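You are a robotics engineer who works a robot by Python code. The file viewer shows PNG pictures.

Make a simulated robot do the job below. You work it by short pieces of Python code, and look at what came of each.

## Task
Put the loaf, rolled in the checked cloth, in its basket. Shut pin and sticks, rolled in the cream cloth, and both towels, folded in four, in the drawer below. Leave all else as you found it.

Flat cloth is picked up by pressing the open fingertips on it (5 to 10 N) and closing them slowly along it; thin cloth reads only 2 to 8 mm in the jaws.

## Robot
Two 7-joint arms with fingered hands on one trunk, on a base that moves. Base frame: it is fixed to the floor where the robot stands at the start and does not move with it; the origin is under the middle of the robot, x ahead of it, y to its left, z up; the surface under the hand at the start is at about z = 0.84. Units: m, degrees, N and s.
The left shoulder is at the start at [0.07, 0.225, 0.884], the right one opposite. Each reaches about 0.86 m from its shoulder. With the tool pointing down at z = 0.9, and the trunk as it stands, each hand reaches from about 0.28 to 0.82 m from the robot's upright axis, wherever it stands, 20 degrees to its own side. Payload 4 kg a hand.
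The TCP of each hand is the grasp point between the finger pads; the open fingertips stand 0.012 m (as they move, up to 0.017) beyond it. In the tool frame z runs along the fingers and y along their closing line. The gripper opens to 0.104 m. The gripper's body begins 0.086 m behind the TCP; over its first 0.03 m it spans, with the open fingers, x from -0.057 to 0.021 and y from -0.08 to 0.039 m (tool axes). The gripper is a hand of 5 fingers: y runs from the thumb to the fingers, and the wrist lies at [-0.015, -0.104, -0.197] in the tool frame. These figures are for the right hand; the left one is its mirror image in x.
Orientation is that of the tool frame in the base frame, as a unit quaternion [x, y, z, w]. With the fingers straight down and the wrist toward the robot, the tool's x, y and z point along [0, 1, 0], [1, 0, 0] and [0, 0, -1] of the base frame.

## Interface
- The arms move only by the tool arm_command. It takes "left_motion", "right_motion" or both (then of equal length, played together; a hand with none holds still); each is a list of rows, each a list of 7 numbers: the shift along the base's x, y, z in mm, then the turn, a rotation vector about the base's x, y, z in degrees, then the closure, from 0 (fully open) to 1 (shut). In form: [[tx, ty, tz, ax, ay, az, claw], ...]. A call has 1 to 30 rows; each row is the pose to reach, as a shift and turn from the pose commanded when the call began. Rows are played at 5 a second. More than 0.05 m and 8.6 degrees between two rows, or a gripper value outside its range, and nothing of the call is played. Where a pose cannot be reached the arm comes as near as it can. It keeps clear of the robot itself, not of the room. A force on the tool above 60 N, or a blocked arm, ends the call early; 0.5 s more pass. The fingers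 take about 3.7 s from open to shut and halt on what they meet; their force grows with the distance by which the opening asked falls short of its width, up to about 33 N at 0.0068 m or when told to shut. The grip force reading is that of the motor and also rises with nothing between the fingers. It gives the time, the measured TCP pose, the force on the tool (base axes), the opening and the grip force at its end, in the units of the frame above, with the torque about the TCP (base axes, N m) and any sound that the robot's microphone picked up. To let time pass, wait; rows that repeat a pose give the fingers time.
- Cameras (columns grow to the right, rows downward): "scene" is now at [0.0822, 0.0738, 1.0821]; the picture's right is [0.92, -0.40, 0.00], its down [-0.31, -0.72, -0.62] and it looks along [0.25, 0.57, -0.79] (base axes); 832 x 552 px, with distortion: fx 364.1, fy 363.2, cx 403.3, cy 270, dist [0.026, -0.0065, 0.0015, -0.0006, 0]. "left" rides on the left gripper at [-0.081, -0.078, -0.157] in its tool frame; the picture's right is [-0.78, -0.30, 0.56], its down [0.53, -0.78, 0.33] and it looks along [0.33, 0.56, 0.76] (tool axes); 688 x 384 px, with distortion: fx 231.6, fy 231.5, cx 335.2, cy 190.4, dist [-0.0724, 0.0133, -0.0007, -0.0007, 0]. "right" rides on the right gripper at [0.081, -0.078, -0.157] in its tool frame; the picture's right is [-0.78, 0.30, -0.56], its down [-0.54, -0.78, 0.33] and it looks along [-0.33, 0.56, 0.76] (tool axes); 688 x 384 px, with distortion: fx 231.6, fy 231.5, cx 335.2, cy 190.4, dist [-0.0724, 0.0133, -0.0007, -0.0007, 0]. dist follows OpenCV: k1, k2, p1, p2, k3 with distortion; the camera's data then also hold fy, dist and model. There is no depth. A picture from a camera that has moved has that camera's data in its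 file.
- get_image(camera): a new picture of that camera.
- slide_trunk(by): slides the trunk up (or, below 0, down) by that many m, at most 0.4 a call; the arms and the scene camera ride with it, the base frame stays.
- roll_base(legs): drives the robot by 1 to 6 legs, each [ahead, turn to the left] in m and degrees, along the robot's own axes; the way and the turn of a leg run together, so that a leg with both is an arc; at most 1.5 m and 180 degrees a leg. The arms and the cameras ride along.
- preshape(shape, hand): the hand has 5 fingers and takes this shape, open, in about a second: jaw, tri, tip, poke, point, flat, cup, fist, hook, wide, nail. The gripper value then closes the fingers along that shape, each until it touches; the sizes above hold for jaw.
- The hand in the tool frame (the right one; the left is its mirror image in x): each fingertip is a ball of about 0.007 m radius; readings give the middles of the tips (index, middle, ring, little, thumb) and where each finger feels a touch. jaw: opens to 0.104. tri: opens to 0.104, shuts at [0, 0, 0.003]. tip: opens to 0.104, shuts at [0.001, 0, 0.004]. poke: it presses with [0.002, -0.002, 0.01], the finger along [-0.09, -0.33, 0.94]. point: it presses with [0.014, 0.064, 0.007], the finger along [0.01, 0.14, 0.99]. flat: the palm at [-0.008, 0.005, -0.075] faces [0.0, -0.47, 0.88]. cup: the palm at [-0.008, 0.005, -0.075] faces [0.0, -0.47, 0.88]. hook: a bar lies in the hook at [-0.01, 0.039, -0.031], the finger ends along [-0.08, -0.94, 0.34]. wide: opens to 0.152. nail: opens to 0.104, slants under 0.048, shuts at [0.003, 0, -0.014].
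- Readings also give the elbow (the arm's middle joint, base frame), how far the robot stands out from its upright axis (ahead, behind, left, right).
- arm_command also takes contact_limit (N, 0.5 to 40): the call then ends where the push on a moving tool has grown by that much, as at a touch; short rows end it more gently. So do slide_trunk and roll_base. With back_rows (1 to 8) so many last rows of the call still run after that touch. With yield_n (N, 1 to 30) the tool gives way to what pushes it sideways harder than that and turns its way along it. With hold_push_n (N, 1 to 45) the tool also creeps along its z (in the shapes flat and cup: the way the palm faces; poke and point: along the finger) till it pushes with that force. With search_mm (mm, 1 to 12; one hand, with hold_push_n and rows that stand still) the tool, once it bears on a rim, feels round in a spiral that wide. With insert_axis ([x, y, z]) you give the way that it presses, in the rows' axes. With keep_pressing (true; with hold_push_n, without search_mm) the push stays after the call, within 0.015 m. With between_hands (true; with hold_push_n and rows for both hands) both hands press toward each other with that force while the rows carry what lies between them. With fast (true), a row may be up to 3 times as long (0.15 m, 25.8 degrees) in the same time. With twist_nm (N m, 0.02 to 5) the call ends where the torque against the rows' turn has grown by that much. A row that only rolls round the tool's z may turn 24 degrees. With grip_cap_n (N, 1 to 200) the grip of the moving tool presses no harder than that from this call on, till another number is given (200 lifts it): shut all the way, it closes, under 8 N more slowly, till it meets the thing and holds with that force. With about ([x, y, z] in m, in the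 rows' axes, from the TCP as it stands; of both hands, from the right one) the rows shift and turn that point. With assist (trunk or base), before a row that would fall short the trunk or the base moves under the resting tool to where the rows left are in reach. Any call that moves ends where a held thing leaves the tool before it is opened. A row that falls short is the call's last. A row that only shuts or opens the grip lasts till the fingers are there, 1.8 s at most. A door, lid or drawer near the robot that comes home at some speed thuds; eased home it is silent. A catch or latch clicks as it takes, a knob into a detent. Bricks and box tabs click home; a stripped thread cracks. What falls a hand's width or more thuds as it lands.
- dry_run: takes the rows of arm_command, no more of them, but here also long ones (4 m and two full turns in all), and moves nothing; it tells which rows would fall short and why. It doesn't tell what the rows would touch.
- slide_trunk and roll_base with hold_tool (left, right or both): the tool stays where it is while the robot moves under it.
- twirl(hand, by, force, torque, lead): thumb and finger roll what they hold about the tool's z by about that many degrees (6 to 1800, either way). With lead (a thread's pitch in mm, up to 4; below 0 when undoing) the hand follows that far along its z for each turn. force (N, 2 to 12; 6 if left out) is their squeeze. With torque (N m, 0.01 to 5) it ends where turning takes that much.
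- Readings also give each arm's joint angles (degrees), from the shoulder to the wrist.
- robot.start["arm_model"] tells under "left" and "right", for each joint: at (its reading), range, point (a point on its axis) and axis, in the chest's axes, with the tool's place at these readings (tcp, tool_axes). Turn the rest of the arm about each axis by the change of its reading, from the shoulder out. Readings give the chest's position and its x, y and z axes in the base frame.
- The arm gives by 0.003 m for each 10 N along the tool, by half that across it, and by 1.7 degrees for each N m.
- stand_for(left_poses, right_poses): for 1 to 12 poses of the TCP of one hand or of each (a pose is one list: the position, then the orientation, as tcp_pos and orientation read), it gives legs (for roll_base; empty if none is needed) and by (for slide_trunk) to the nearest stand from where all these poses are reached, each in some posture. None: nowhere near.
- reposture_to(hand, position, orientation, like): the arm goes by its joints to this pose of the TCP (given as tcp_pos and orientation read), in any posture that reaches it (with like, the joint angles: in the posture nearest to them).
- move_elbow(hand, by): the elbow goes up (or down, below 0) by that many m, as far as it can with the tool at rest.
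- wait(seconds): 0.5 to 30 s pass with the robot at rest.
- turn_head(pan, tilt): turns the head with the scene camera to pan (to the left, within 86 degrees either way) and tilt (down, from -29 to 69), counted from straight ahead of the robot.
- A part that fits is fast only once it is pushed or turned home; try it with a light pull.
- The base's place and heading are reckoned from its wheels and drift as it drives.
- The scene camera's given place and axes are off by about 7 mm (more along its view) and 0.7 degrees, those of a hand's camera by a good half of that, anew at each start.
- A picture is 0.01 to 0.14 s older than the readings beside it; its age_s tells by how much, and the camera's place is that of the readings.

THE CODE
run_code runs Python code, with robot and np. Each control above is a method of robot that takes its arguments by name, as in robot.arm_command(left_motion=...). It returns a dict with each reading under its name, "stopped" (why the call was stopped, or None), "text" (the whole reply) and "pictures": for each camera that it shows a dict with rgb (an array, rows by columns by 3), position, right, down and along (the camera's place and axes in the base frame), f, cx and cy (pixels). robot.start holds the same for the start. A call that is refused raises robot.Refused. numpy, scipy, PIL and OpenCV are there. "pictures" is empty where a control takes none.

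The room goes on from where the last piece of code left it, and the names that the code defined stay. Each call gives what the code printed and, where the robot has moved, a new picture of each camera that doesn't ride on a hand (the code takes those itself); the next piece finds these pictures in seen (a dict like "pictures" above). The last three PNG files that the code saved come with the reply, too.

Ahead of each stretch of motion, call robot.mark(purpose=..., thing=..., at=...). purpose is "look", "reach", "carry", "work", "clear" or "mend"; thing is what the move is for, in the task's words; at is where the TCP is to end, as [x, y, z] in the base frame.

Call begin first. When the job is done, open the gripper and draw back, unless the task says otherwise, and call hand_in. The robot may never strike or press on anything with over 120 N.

Request:
begin()

```text
The code runs in /workdir/runs/start0.
time_s: 0.0
left_tcp_pos: [0.3691, 0.3811, 0.8911]
left_orientation: [0.707, 0.707, 0.0, 0.0]
left_ft_force: [0.0, 0.0, 0.0]
left_moment: [0.0, 0.0, 0.0]
left_gripper_width: 0.1037
left_grip_force: 0.0
left_shape: jaw
left_fingertips: [[-0.0053, 0.0587, 0.0032], [0.0108, 0.0591, 0.0042], [0.0271, 0.0601, -0.0002], [0.0435, 0.0566, -0.0187], [-0.0001, -0.0592, 0.0021]]
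left_joint angles: [19.2, 88.4, 28.1, 125.3, 94.7, -99.3, 35.0]
left_elbow: [0.087, 0.5551, 0.89]
right_tcp_pos: [0.4974, 0.0819, 0.8906]
right_orientation: [0.707, 0.707, -0.001, -0.001]
right_ft_force: [0.0, 0.0, 0.0]
right_moment: [0.0, 0.0, 0.0]
right_gripper_width: 0.1037
right_grip_force: 0.1
right_shape: jaw
right_fingertips: [[0.0059, 0.0585, 0.0027], [-0.0111, 0.059, 0.0036], [-0.0279, 0.0588, 0.0004], [-0.0428, 0.057, -0.0191], [0.0006, -0.0594, 0.0017]]
right_joint angles: [109.5, 4.3, -75.1, 90.0, -107.8, 102.9, -98.7]
right_elbow: [0.38, -0.2309, 0.999]
trunk travel left (down, up): [-0.379, 0.561]
robot x, y, heading: [0.001, -0.004, -0.1]
stands out: [0.57, 0.27, 0.62, 0.31]
chest position: [0.0001, -0.0, 0.8837]
chest axes: [[1.0, 0.0, -0.0001], [0.0, 1.0, -0.0002], [0.0001, 0.0002, 1.0]]
head pan, tilt: [66.5, 51.8]
at 0 s; pictures: scene
```

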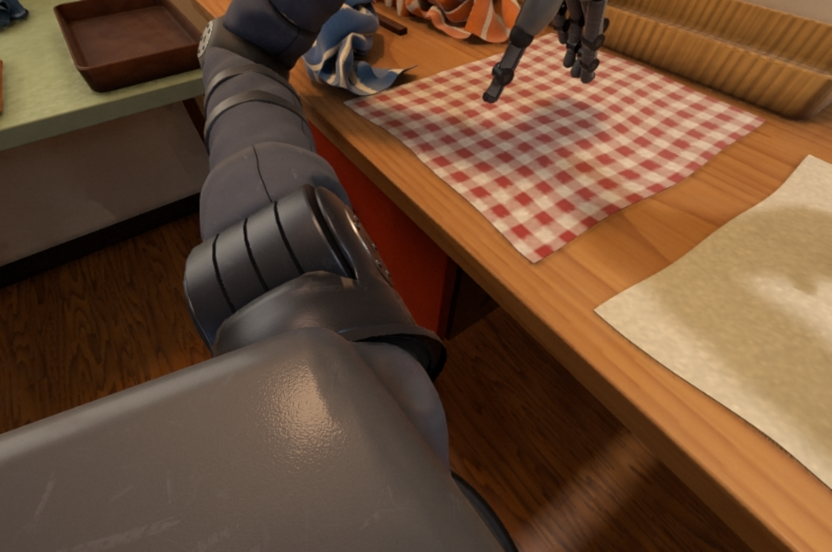

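```python
import numpy as np, cv2
from PIL import Image
print(robot.start.keys())
print(robot.start["arm_model"])
def save(p,name,scale=1):
    im=Image.fromarray(p['rgb'])
    if scale!=1: im=im.resize((int(im.width*scale),int(im.height*scale)),Image.LANCZOS)
    im.save(name)
P={}
for c in ['left','right','scene']:
    r=robot.get_image(camera=c)
    p=r['pictures'][c]; P[c]=p
    print(c,{k:v for k,v in p.items() if k!='rgb'})
    save(p,c+'.png',2 if c!='scene' else 1.5)
print([m for m in dir(robot) if not m.startswith('_')])
```

```text
dict_keys(['stopped', 'text', 'time_s', 'left_tcp_pos', 'left_orientation', 'left_ft_force', 'left_moment', 'left_gripper_width', 'left_grip_force', 'left_shape', 'left_fingertips', 'left_joint angles', 'left_elbow', 'right_tcp_pos', 'right_orientation', 'right_ft_force', 'right_moment', 'right_gripper_width', 'right_grip_force', 'right_shape', 'right_fingertips', 'right_joint angles', 'right_elbow', 'trunk travel left (down, up)', 'robot x, y, heading', 'stands out', 'chest position', 'chest axes', 'head pan, tilt', 'pictures', 'arm_model'])
{'left': {'at': [19.21, 88.42, 28.09, 125.27, 94.74, -99.28, 35.04], 'range': [[-66.0, 170.0], [-23.0, 147.0], [-147.0, 147.0], [2.0, 144.0], [-164.0, 164.0], [-115.0, 115.0], [-172.0, 172.0]], 'point': [[0.0699, 0.1548, 0.0001], [0.0699, 0.2248, 0.0001], [0.0708, 0.3238, -0.0024], [0.0864, 0.5549, 0.0063], [0.1488, 0.5152, 0.0754], [0.2644, 0.3957, 0.205], [0.2975, 0.3958, 0.161]], 'axis': [[0.0, -1.0, -0.0002], [0.9443, -0.0001, 0.3291], [-0.0091, -0.9996, 0.0258], [0.7349, -0.0242, -0.6778], [-0.5484, 0.5667, -0.6149], [-0.4583, -0.8187, -0.3458], [-0.6018, -0.0004, 0.7986]], 'slides': [False, False, False, False, False, False, False], 'tcp': [0.3689, 0.3808, 0.0077], 'tool_axes': [[-0.0003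, 1.0, 0.0003], [1.0, 0.0003, 0.0], [0.0, 0.0003, -1.0]]}, 'right': {'at': [109.49, 4.28, -75.11, 89.99, -107.83, 102.92, -98.66], 'range': [[-66.0, 170.0], [-23.0, 147.0], [-147.0, 147.0], [2.0, 144.0], [-164.0, 164.0], [-115.0, 115.0], [-172.0, 172.0]], 'point': [[0.0699, -0.1552, 0.0], [0.0699, -0.2252, 0.0], [0.1629, -0.2326, 0.033], [0.3797, -0.2306, 0.1152], [0.3968, -0.1365, 0.1483], [0.3931, 0.0667, 0.2045], [0.4261, 0.0667, 0.1605]], 'axis': [[0.0, -1.0, -0.0002], [0.3338, 0.0002, -0.9426], [0.94, -0.0747, 0.3329], [-0.3407, -0.2565, 0.9045], [-0.0176, 0.9636, 0.2666], [-0.7905, 0.1499, -0.5938], [0.6006, 0.0002, -0.7996]], 'slides': [False, False, False, False, False, False, False], 'tcp': [0.4972, 0.0817, 0.0071], 'tool_axes': [[-0.0007, 1.0, -0.0003], [1.0, 0.0007, -0.0015], [-0.0015, -0.0003, -1.0]]}}
left {'position': array([0.2914, 0.2997, 1.0478]), 'right': array([-0.2958, -0.7761, -0.557 ]), 'down': array([-0.7774,  0.5344, -0.3318]), 'along': array([ 0.5552,  0.3348, -0.7614]), 'f': 231.6, 'cx': 335.2, 'cy': 190.4, 'fy': 231.5, 'dist': array([-0.0724,  0.0133, -0.0007, -0.0007,  0.    ]), 'model': 'radial', 'age_s': 0.049}
right {'position': array([0.4193, 0.1629, 1.048 ]), 'right': array([ 0.2981, -0.7757,  0.5563]), 'down': array([-0.777 , -0.5357, -0.3307]), 'along': array([ 0.5545, -0.3336, -0.7624]), 'f': 231.6, 'cx': 335.2, 'cy': 190.4, 'fy': 231.5, 'dist': array([-0.0724,  0.0133, -0.0007, -0.0007,  0.    ]), 'model': 'radial', 'age_s': 0.033}
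scene {'position': array([0.0822, 0.0738, 1.0821]), 'right': array([ 0.917, -0.399,  0.   ]), 'down': array([-0.3134, -0.7203, -0.6189]), 'along': array([ 0.2469,  0.5675, -0.7855]), 'f': 364.1, 'cx': 403.3, 'cy': 270.0, 'fy': 363.2, 'dist': array([ 0.026 , -0.0065,  0.0015, -0.0006,  0.    ]), 'model': 'radial', 'age_s': 0.029}
['Refused', 'start']
at 0 s; pictures: left.png, right.png, scene.png
```

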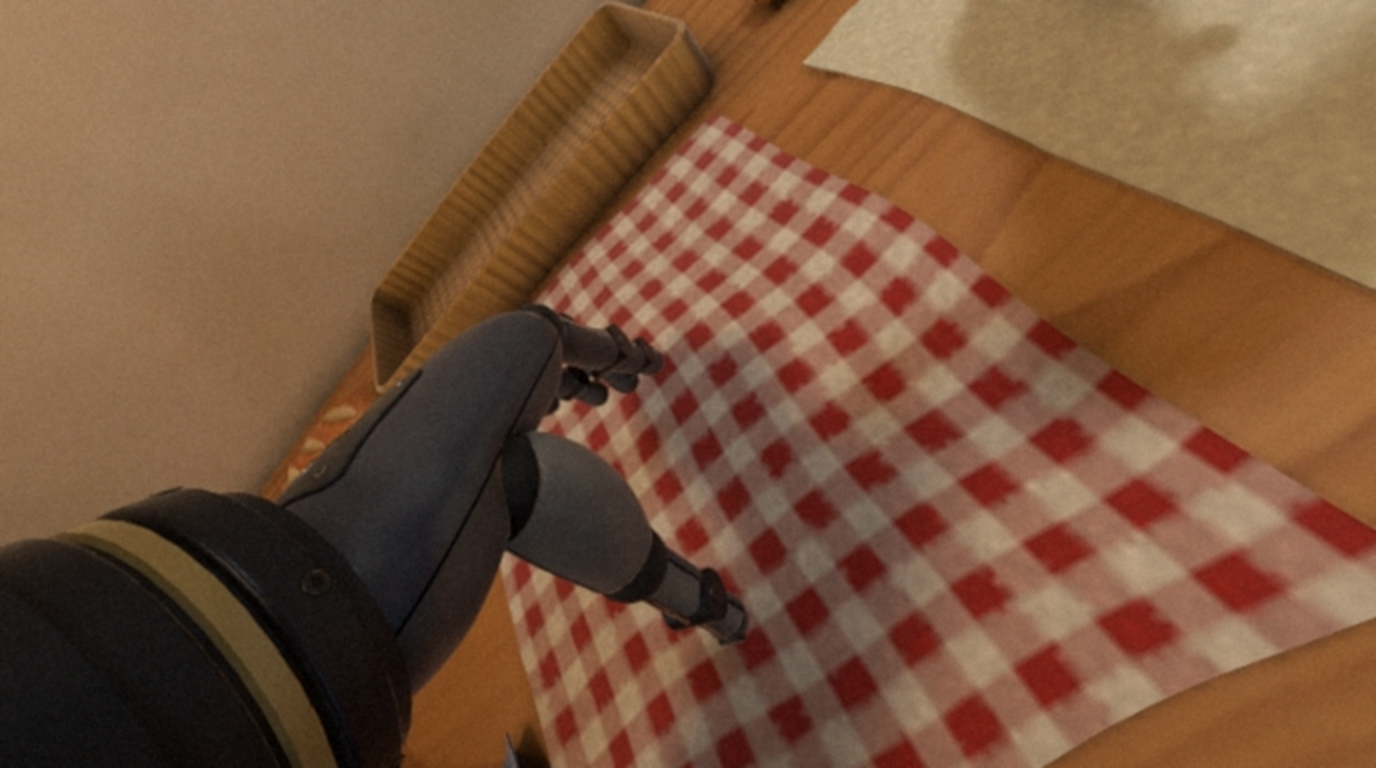

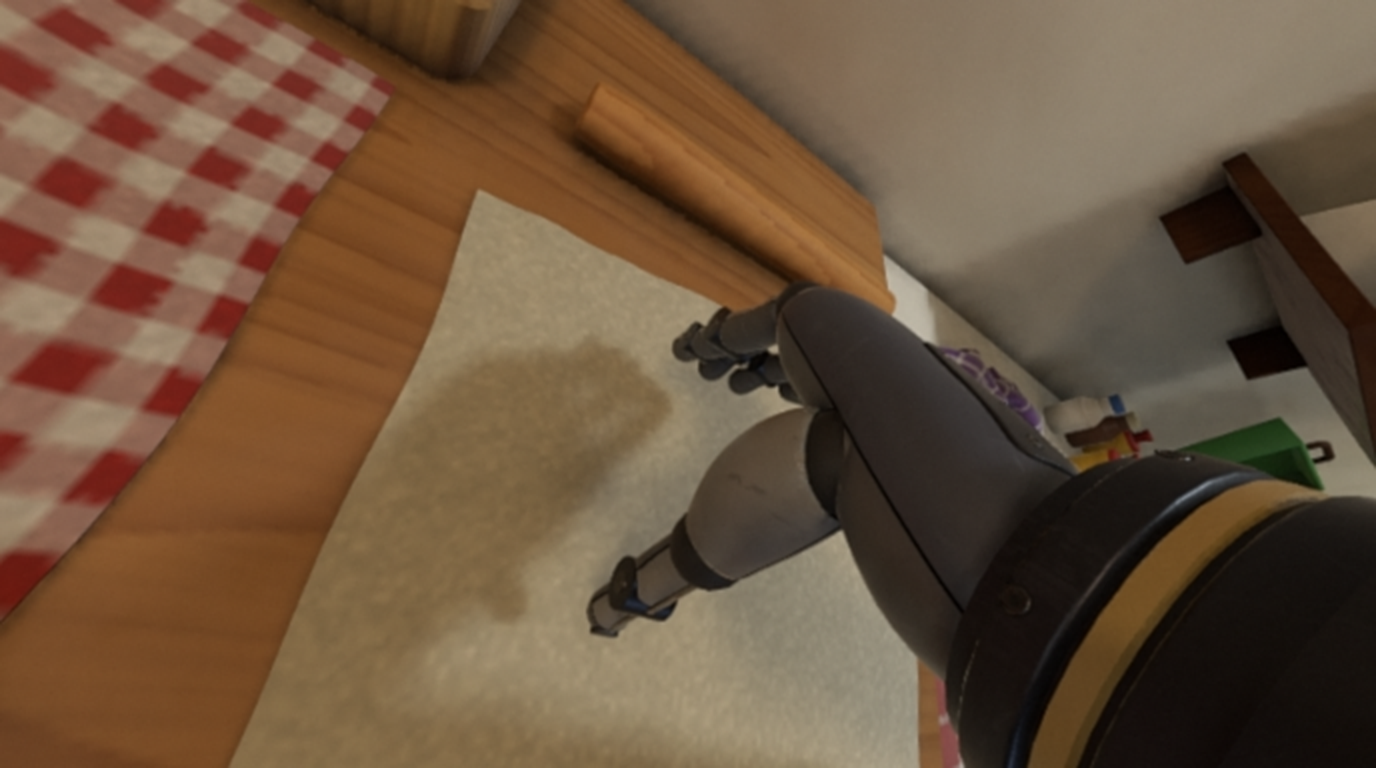

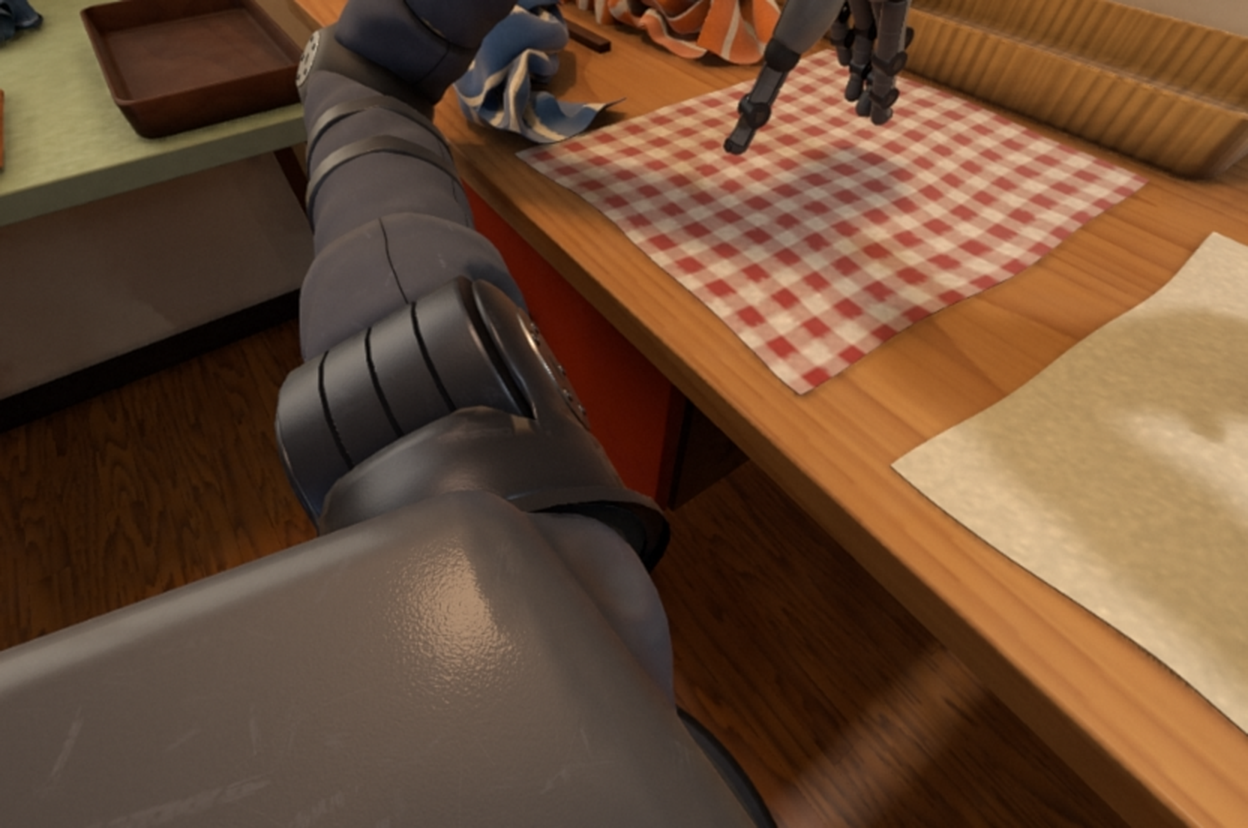

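```python
from scipy.spatial.transform import Rotation as R
def show(r,keys=None):
    print(r['text'])
robot.mark(purpose="look",thing="the counter with loaf, cloths, pin, sticks and towels",at=[0.369,0.381,1.19])
r=robot.slide_trunk(by=0.32)
r=robot.turn_head(pan=50,tilt=45)
show(r)
S1=robot.get_image(camera='scene')['pictures']['scene']
save(S1,'s1.png',1.5)
L1=robot.get_image(camera='left')['pictures']['left']; save(L1,'l1.png',2)
R1=robot.get_image(camera='right')['pictures']['right']; save(R1,'r1.png',2)
```

```text
time_s: 5.8
left_tcp_pos: [0.3692, 0.3811, 1.2108]
left_orientation: [0.707, 0.707, 0.0, 0.0]
left_ft_force: [0.5, 0.1, 0.6]
left_moment: [-0.04, -0.05, -0.21]
left_gripper_width: 0.1037
left_grip_force: 0.1
left_shape: jaw
left_fingertips: [[-0.0053, 0.0587, 0.0032], [0.0108, 0.0591, 0.0042], [0.0271, 0.0601, -0.0002], [0.0435, 0.0566, -0.0187], [-0.0001, -0.0592, 0.0021]]
left_joint angles: [19.5, 88.3, 27.8, 125.3, 94.7, -99.3, 35.0]
left_elbow: [0.087, 0.555, 1.209]
right_tcp_pos: [0.4971, 0.0818, 1.2105]
right_orientation: [0.707, 0.707, -0.001, 0.0]
right_ft_force: [-0.3, -0.5, -0.2]
right_moment: [0.0, 0.08, 0.06]
right_gripper_width: 0.1037
right_grip_force: 0.1
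right_shape: jaw
right_fingertips: [[0.0059, 0.0585, 0.0027], [-0.0111, 0.059, 0.0036], [-0.0279, 0.0588, 0.0004], [-0.0428, 0.057, -0.0191], [0.0006, -0.0594, 0.0017]]
right_joint angles: [109.4, 4.3, -75.0, 90.1, -107.9, 103.1, -98.6]
right_elbow: [0.38, -0.231, 1.318]
trunk travel left (down, up): [-0.699, 0.241]
robot x, y, heading: [0.001, -0.004, -0.1]
stands out: [0.57, 0.27, 0.62, 0.31]
chest position: [0.0001, 0.0001, 1.2039]
chest axes: [[1.0, 0.0, -0.0001], [0.0, 1.0, -0.0002], [0.0001, 0.0002, 1.0]]
head pan, tilt: [49.9, 45.1]
at 6 s; pictures: scene, s1.png, l1.png, r1.png
```

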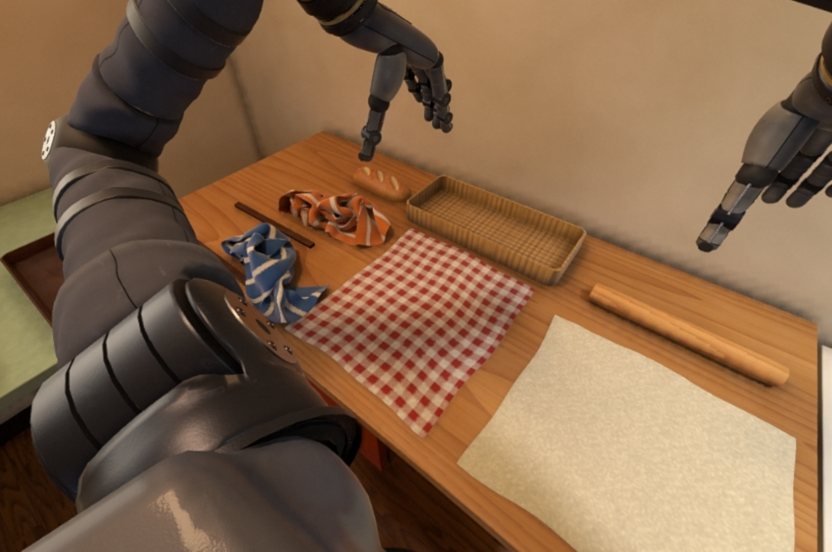

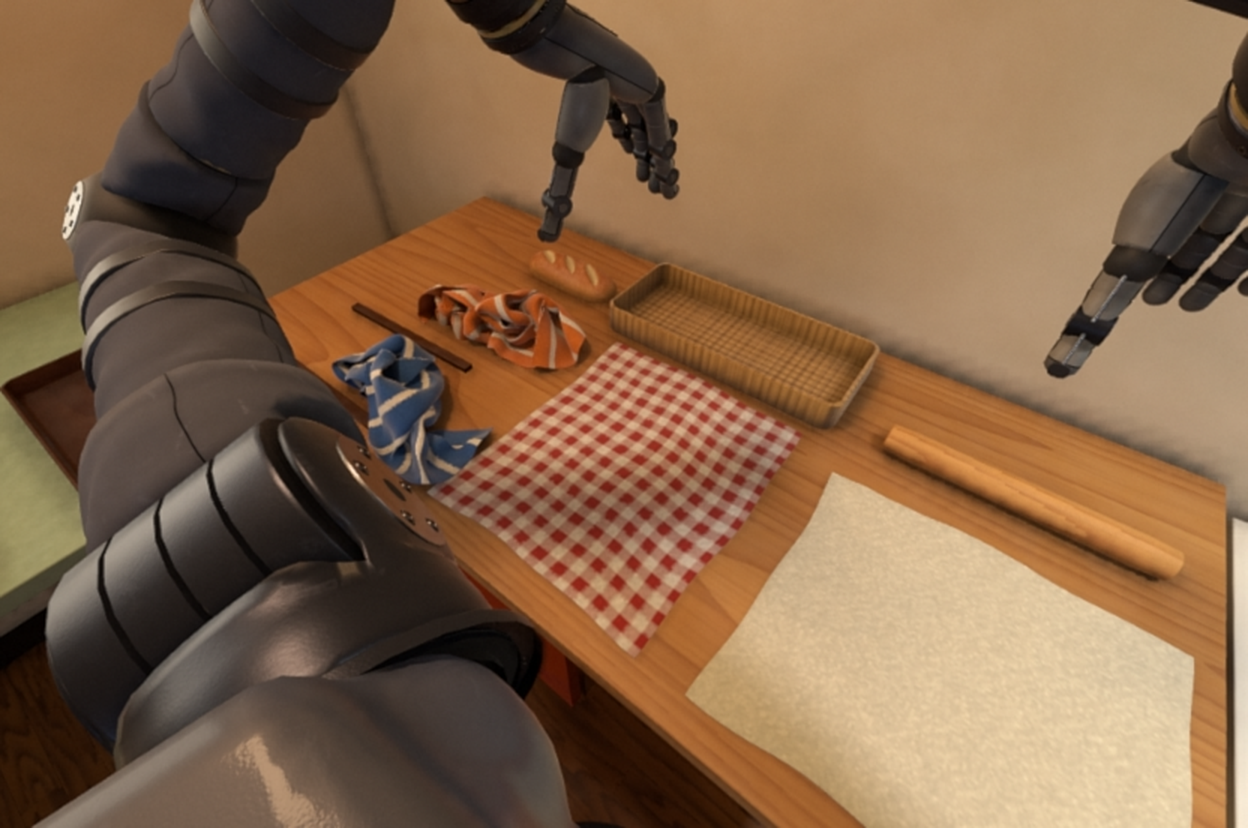

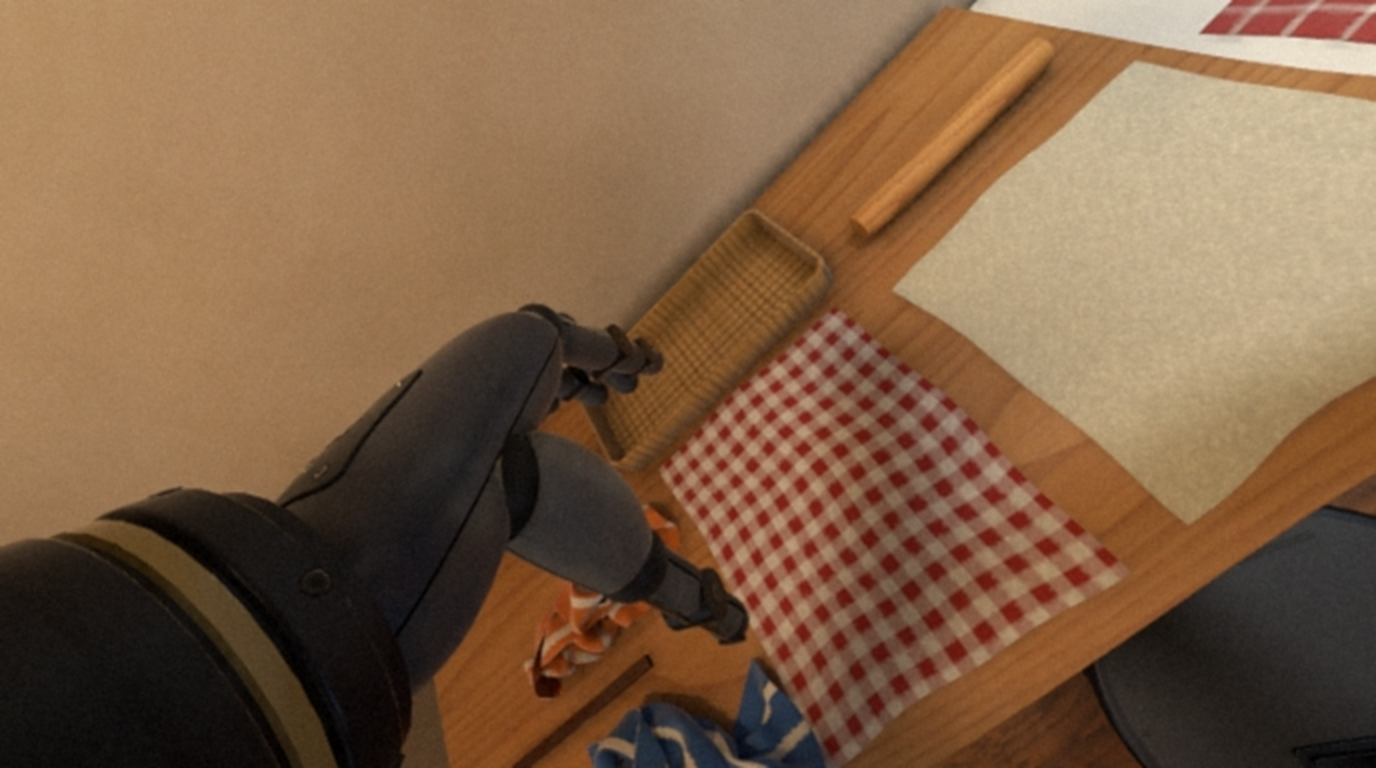

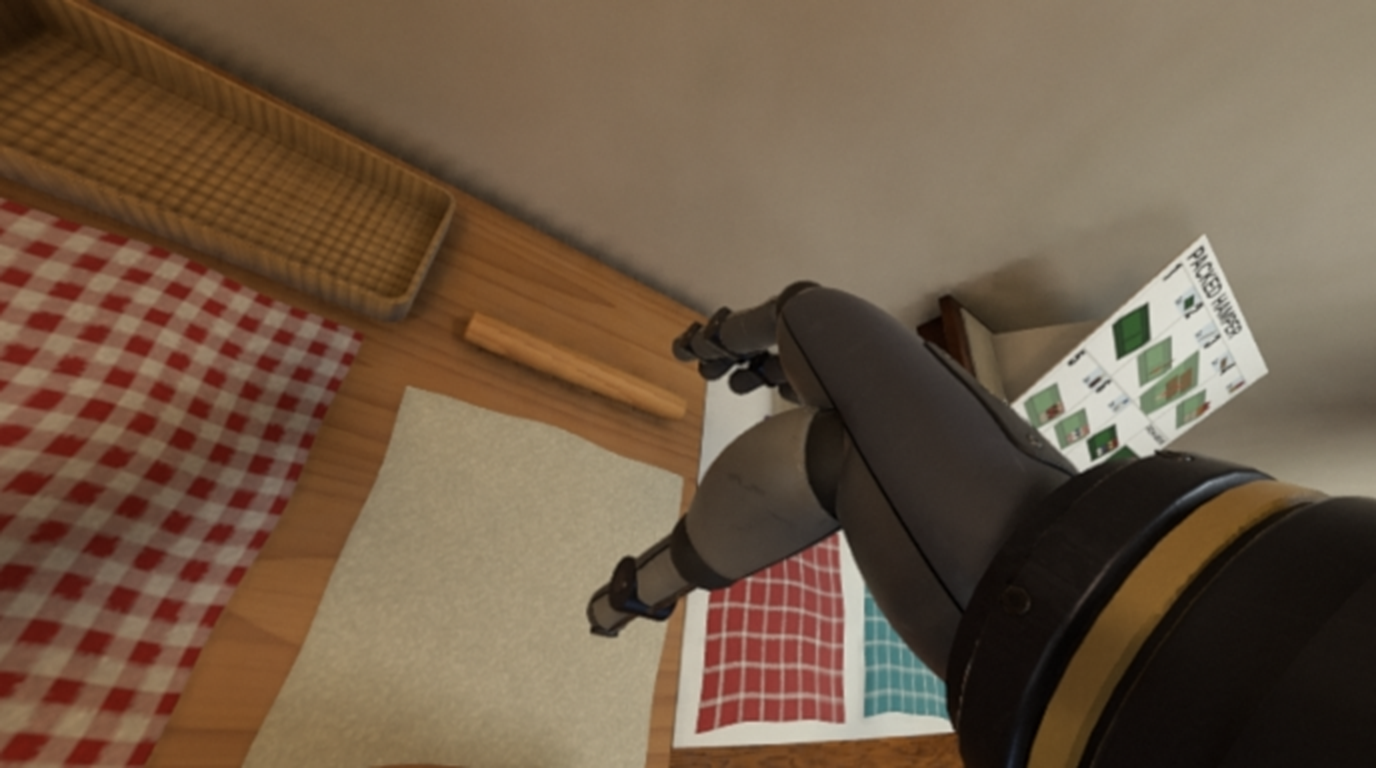

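```python
def K(p): return np.array([[p['f'],0,p['cx']],[0,p.get('fy',p['f']),p['cy']],[0,0,1.]])
def Rm(p): return np.array([p['right'],p['down'],p['along']])
def proj(p,X):
    X=np.atleast_2d(np.asarray(X,float))
    c=(X-p['position'])@Rm(p).T
    z=np.maximum(c[:,2],1e-6)
    x=c[:,0]/z;y=c[:,1]/z
    k1,k2,p1,p2,k3=p['dist']
    r2=x*x+y*y
    d=1+k1*r2+k2*r2*r2+k3*r2**3
    xd=x*d+2*p1*x*y+p2*(r2+2*x*x); yd=y*d+p1*(r2+2*y*y)+2*p2*x*y
    u=p['f']*xd+p['cx']; v=p.get('fy',p['f'])*yd+p['cy']
    bad=(c[:,2]<0.01)|(r2>4.5)
    u[bad]=-1e4;v[bad]=-1e4
    return np.stack([u,v],1)
def ray(p,uv):
    uv=np.atleast_2d(np.asarray(uv,float))
    n=cv2.undistortPointsIter(uv.reshape(-1,1,2),K(p),np.array(p['dist']),None,None,(3,50,1e-9)).reshape(-1,2)
    d=np.c_[n,np.ones(len(n))]@Rm(p)
    return d/np.linalg.norm(d,axis=1,keepdims=True)
def bp(p,uv,z=0.84):
    d=ray(p,uv); t=(z-p['position'][2])/d[:,2]
    return p['position']+d*t[:,None]
def tri(obs):
    A=np.zeros((3,3));b=np.zeros(3)
    for p,uv in obs:
        d=ray(p,uv)[0];M=np.eye(3)-np.outer(d,d);A+=M;b+=M@p['position']
    X=np.linalg.solve(A,b)
    return X,[float(np.linalg.norm(np.cross(X-p['position'],ray(p,uv)[0]))) for p,uv in obs]
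def ortho(p,xr,yr,z=0.84,res=0.001,name=None,grid=0.05):
    # picture: up = +x, left = +y
    xs=np.arange(xr[1],xr[0],-res); ys=np.arange(yr[1],yr[0],-res)
    X,Y=np.meshgrid(xs,ys,indexing='ij')
    uv=proj(p,np.c_[X.ravel(),Y.ravel(),np.full(X.size,z)]).reshape(X.shape+(2,)).astype(np.float32)
    im=cv2.remap(p['rgb'],uv[...,0],uv[...,1],cv2.INTER_CUBIC)
    im=np.ascontiguousarray(im)
    if grid:
        ov=im.copy()
        for x in np.arange(np.ceil(xr[0]/grid)*grid,xr[1],grid):
            i=int(round((xr[1]-x)/res)); cv2.line(ov,(0,i),(im.shape[1],i),(0,255,255),1)
        for y in np.arange(np.ceil(yr[0]/grid)*grid,yr[1],grid):
            j=int(round((yr[1]-y)/res)); cv2.line(ov,(j,0),(j,im.shape[0]),(0,255,255),1)
        im=cv2.addWeighted(ov,0.25,im,0.75,0)
        for x in np.arange(np.ceil(xr[0]/grid)*grid,xr[1],grid):
            i=int(round((xr[1]-x)/res)); cv2.putText(im,'%.2f'%x,(2,i+4),0,0.4,(255,255,255),1)
        for y in np.arange(np.ceil(yr[0]/grid)*grid,yr[1],grid):
            j=int(round((yr[1]-y)/res)); cv2.putText(im,'%.2f'%y,(j-16,12),0,0.4,(255,255,255),1)
    if name: Image.fromarray(im).save(name)
    return im
def crop(p,box,name,s=4):
    x0,y0,x1,y1=box
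    im=Image.fromarray(p['rgb'][y0:y1,x0:x1]).resize(((x1-x0)*s,(y1-y0)*s),Image.BICUBIC); im.save(name)
np.set_printoptions(precision=4,suppress=True,linewidth=150)
ortho(S1,(0.1,0.9),(-0.35,1.3),name='o1.png',res=0.0011)
ortho(L1,(0.1,0.9),(-0.35,1.3),name='o2.png',res=0.0011)
crop(S1,(170,120,470,350),'c.png',4)
# triangulate cloth corners
print(tri([(S1,(555,316)),(L1,(892/2,291/2)),(R1,(407/2,386/2))]))
print(tri([(S1,(534,290)),(L1,(837/2,308/2)),(R1,(363/2,334/2))]))
print(tri([(S1,(424,437)),(L1,(1129/2,572/2))]))
print(tri([(S1,(458,462)),(L1,(1188/2,524/2))]))
```

```text
(array([0.5958, 0.2147, 0.8557]), [0.009130072825204168, 0.0076393848638993045, 0.001924256550706667])
(array([0.6163, 0.2773, 0.8612]), [0.008474699277053941, 0.007833123511513718, 0.0008955588078725335])
(array([0.2583, 0.2087, 0.8562]), [0.005542317521752488, 0.005542317521752457])
(array([0.2727, 0.1533, 0.8539]), [0.005577798529517708, 0.005577798529517685])
at 6 s; pictures: o1.png, o2.png, c.png
```

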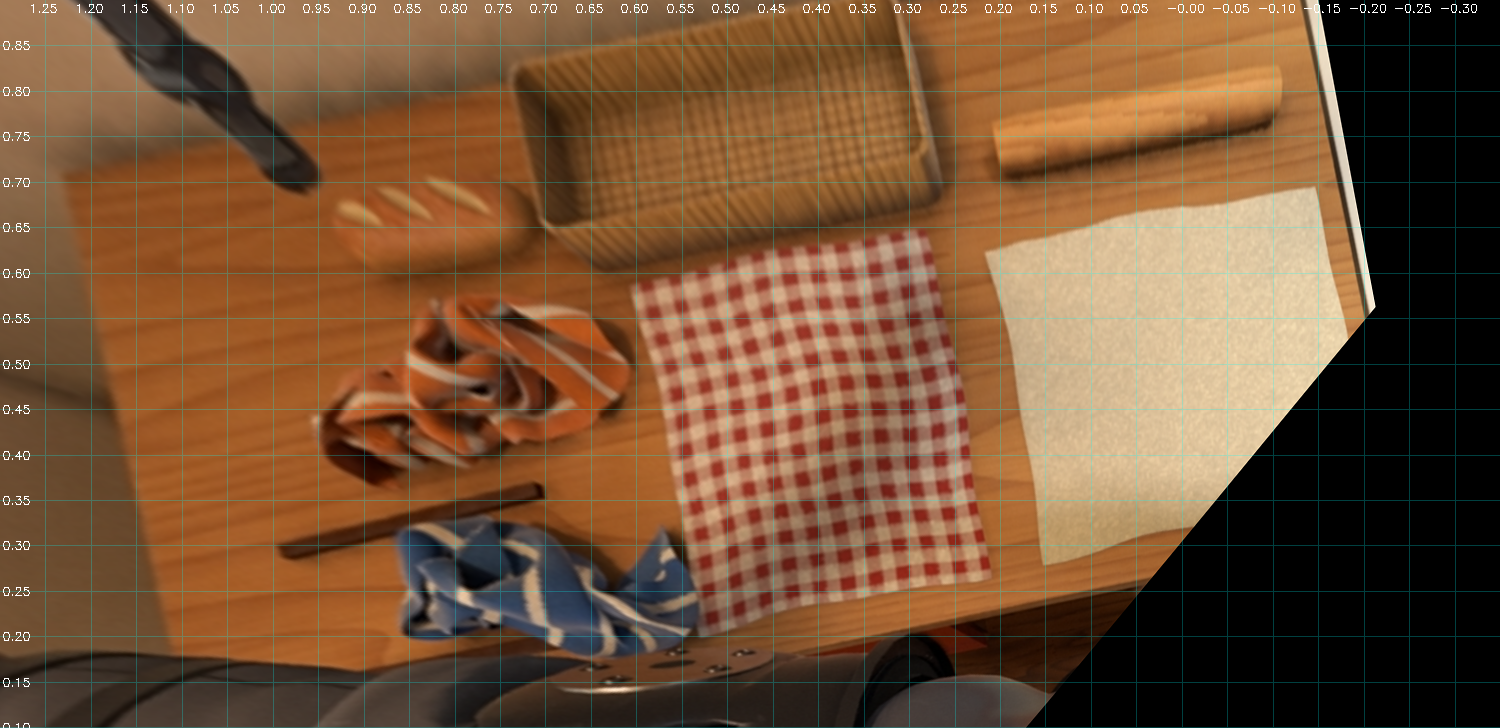

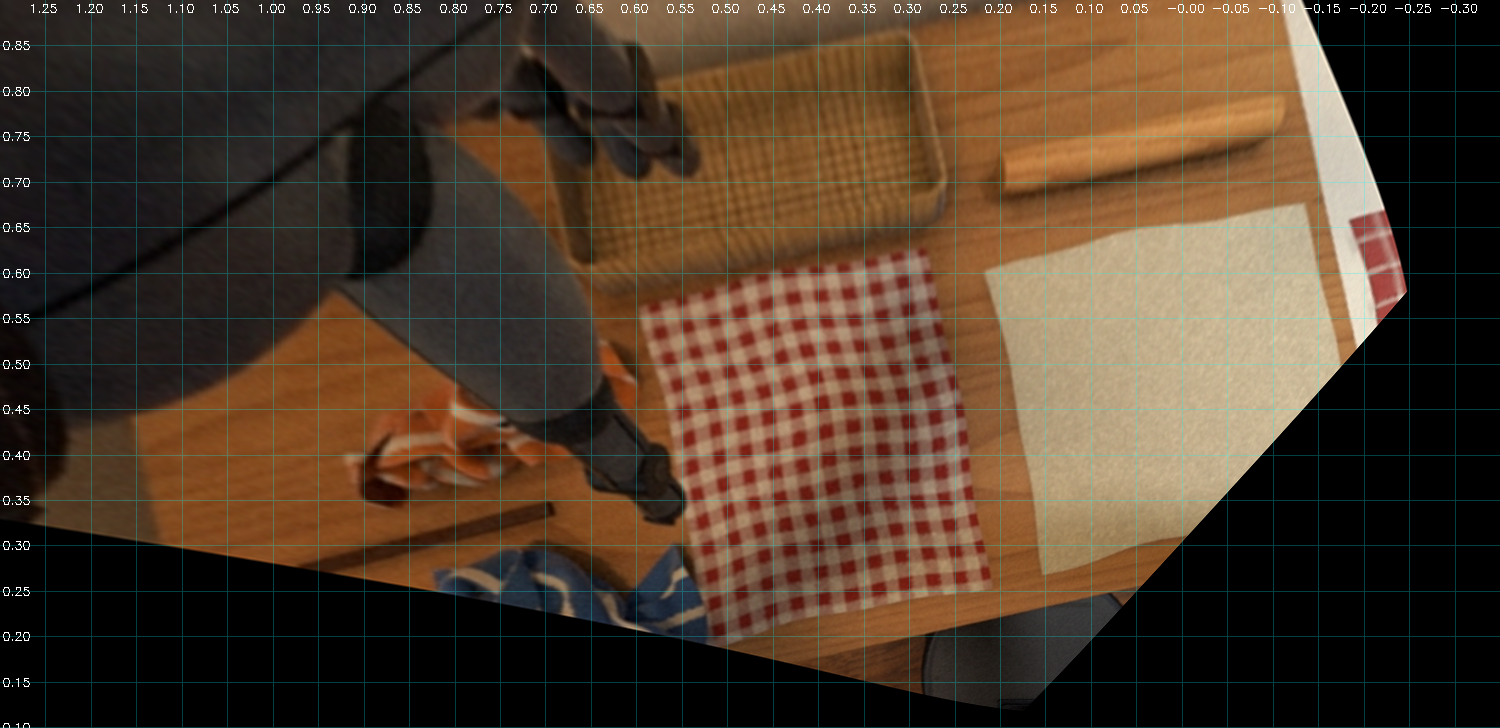

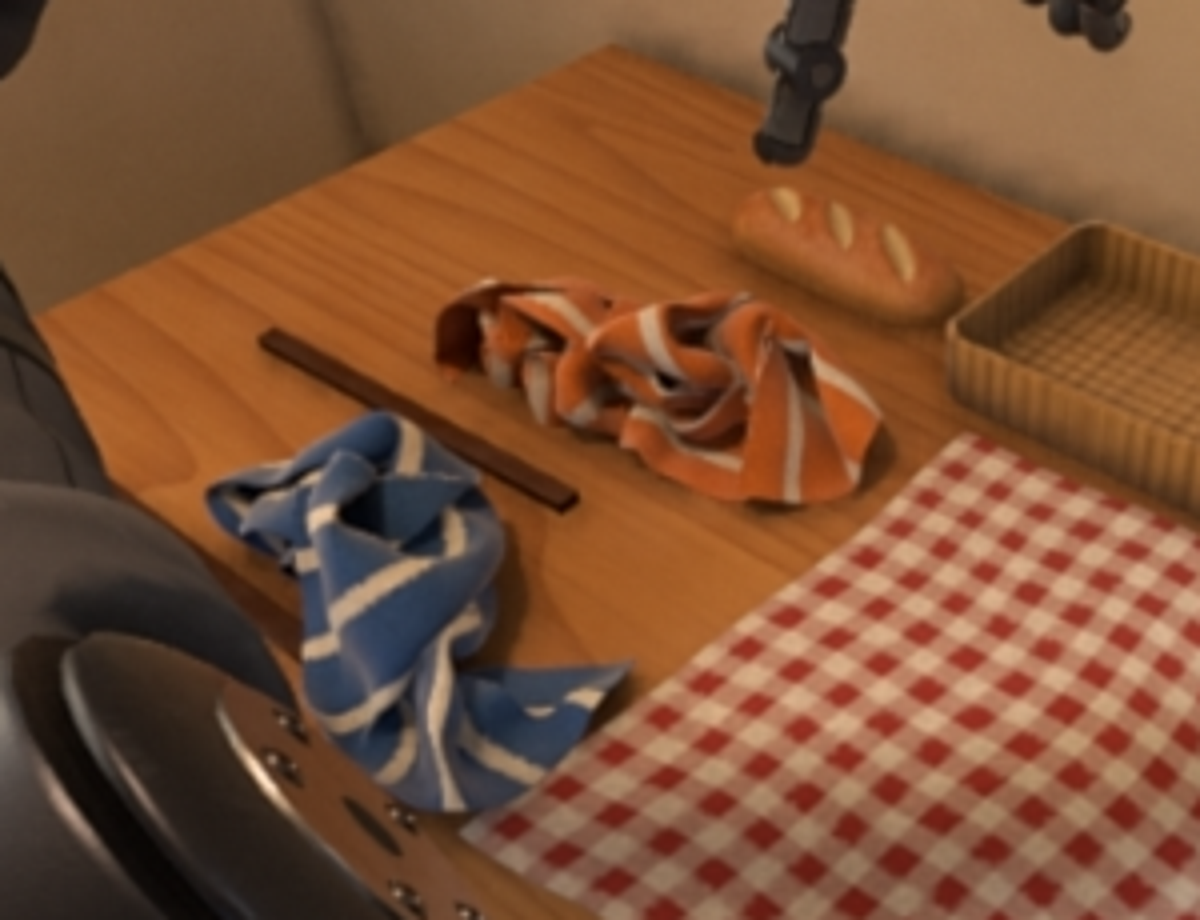

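```python
robot.mark(purpose="look",thing="the drawer and the floor beside the counter",at=[0.369,0.381,1.21])
def pic(c='scene',name=None,s=None):
    p=robot.get_image(camera=c)['pictures'][c]
    if name: save(p,name,s or (1.5 if c=='scene' else 2))
    return p
r=robot.turn_head(pan=86,tilt=35)
S2=pic(name='s2.png')
r=robot.turn_head(pan=5,tilt=66)
S3=pic(name='s3.png')
print(S2['position'],S3['position'])
```

```text
[0.057  0.0947 1.4279] [0.1128 0.0058 1.3844]
at 9 s; pictures: scene, s2.png, s3.png
```

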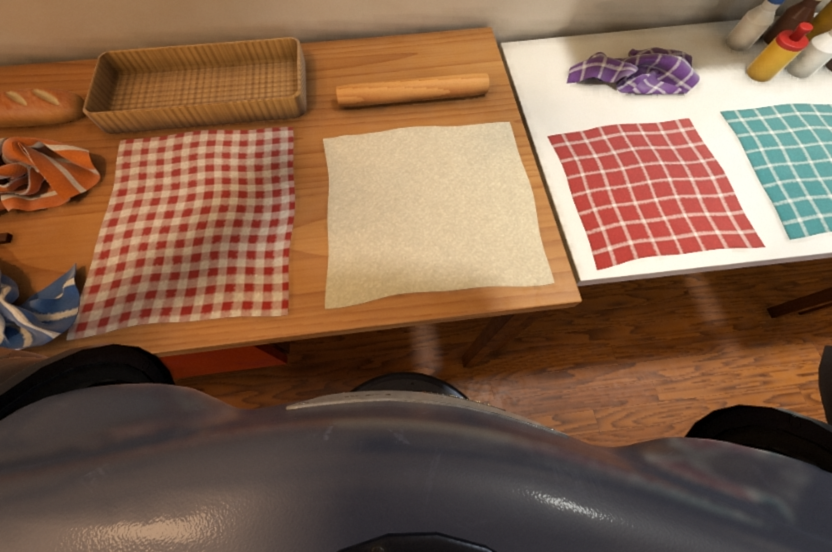

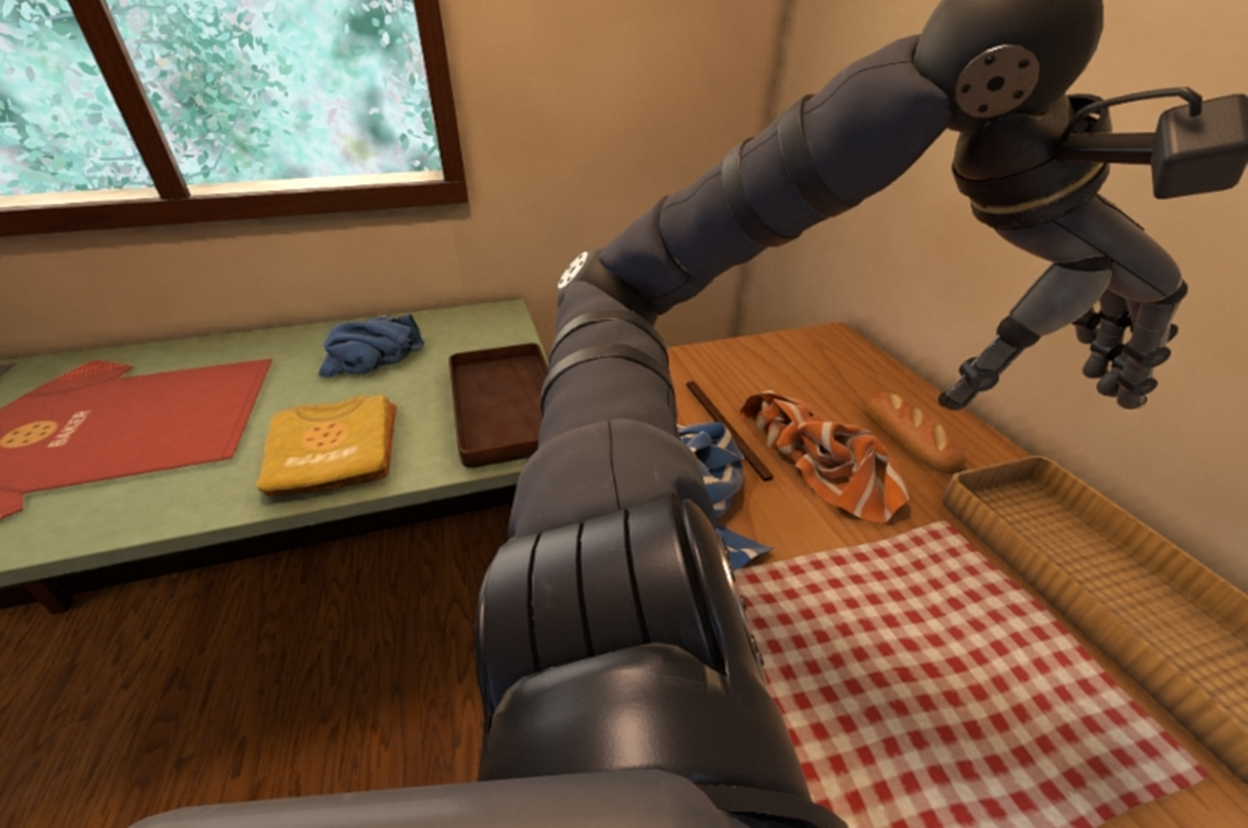

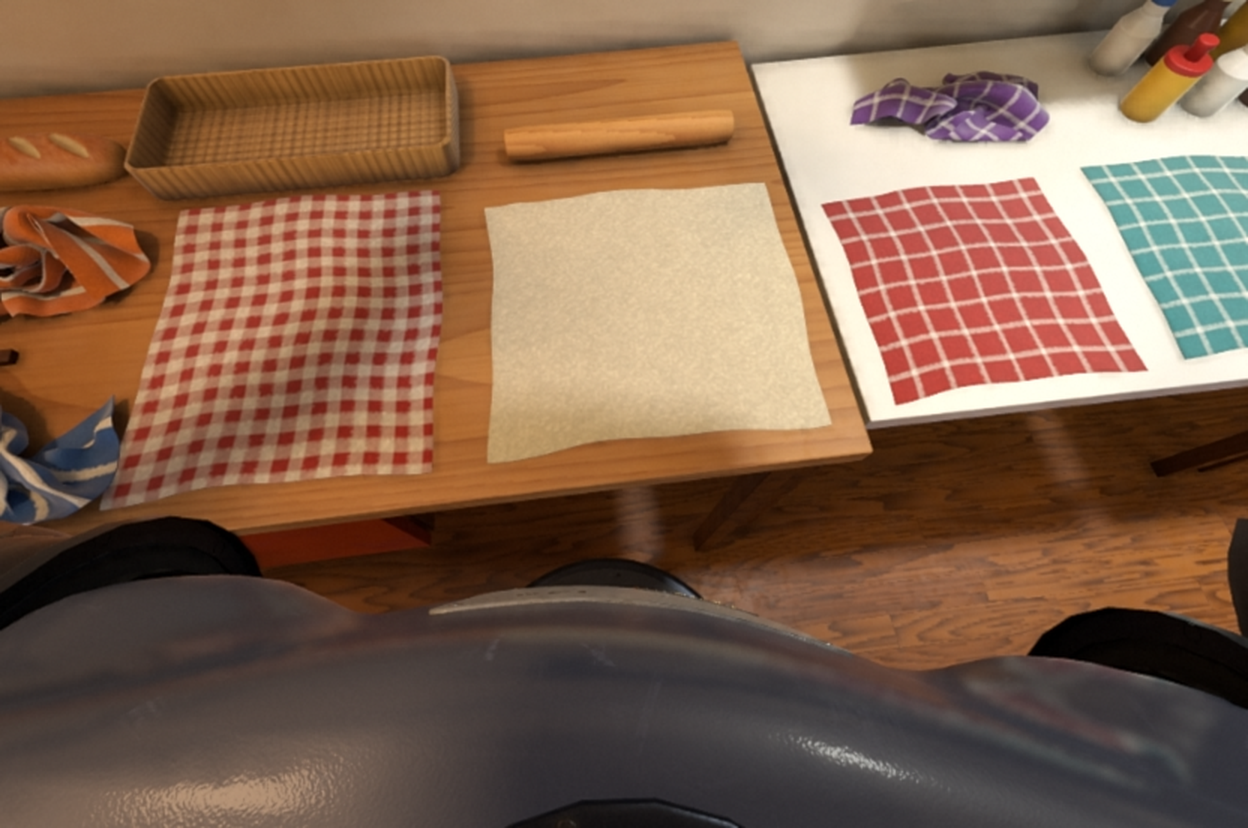

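```python
S0=P['scene']
crop(S0,(280,100,540,360),'c.png',4)
crop(S3,(120,300,380,420),'c2.png',5)
print('drawer low corner',tri([(S0,(438,337)),(S3,(285,364))]))
print('drawer low corner',tri([(S0,(438,337)),(S1,(380,470))]))
print('tray corner',tri([(S0,(97,91)),(S2,(310,310))]))
print('green edge',bp(S2,[(0,390),(170,353),(345,318)],0.78),bp(S0,[(0,130),(200,79)],0.78))
print('green edge',bp(S2,[(0,390),(170,353),(345,318)],0.72),bp(S0,[(0,130),(200,79)],0.72))
for a,b,c in [((531,290),(294,127),(762,122)),((424,437),(288,316),(536,263)),((555,316),(324,139),(810,156)),((458,462),(325,308),(595,311)),((285,328),(67,339),(344,102))]:
    print(tri([(S1,a),(S3,b),(S0,c)]))
ortho(S3,(0.1,0.9),(-0.5,0.9),name='o1.png',res=0.001,z=0.845)
```

```text
drawer low corner (array([0.2082, 0.2439, 0.6828]), [0.006747065292539988, 0.006747065292540076])
drawer low corner (array([0.2174, 0.2679, 0.6423]), [2.8977117815128134e-05, 2.8977117815193847e-05])
tray corner (array([-0.1386,  0.8445,  0.7824]), [0.0006826971038631536, 0.0006826971038630279])
green edge [[-0.7419  0.6448  0.78  ]
 [-0.4399  0.7205  0.78  ]
 [-0.0437  0.809   0.78  ]] [[-0.2612  0.771   0.78  ]
 [ 0.0198  0.8318  0.78  ]]
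green edge [[-0.8159  0.6957  0.72  ]
 [-0.4859  0.7785  0.72  ]
 [-0.053   0.8751  0.72  ]] [[-0.3294  0.9095  0.72  ]
 [ 0.0075  0.9823  0.72  ]]
(array([0.64  , 0.2783, 0.8432]), [0.006460903752836407, 0.010145150238915554, 0.003947122757882288])
(array([0.2633, 0.2046, 0.8429]), [0.004667300488699427, 0.007756691385896155, 0.003767558942487883])
(array([0.6135, 0.2095, 0.847 ]), [0.0027196454655246506, 0.006358440277120915, 0.0037014545736618935])
(array([0.2823, 0.1507, 0.8339]), [0.0023179465623835126, 0.00589059020427612, 0.0036809144666752223])
(array([0.1963, 0.5124, 0.8522]), [0.005264913169058441, 0.007419754260792828, 0.0038856271569437406])
at 9 s; pictures: c.png, c2.png, o1.png
```

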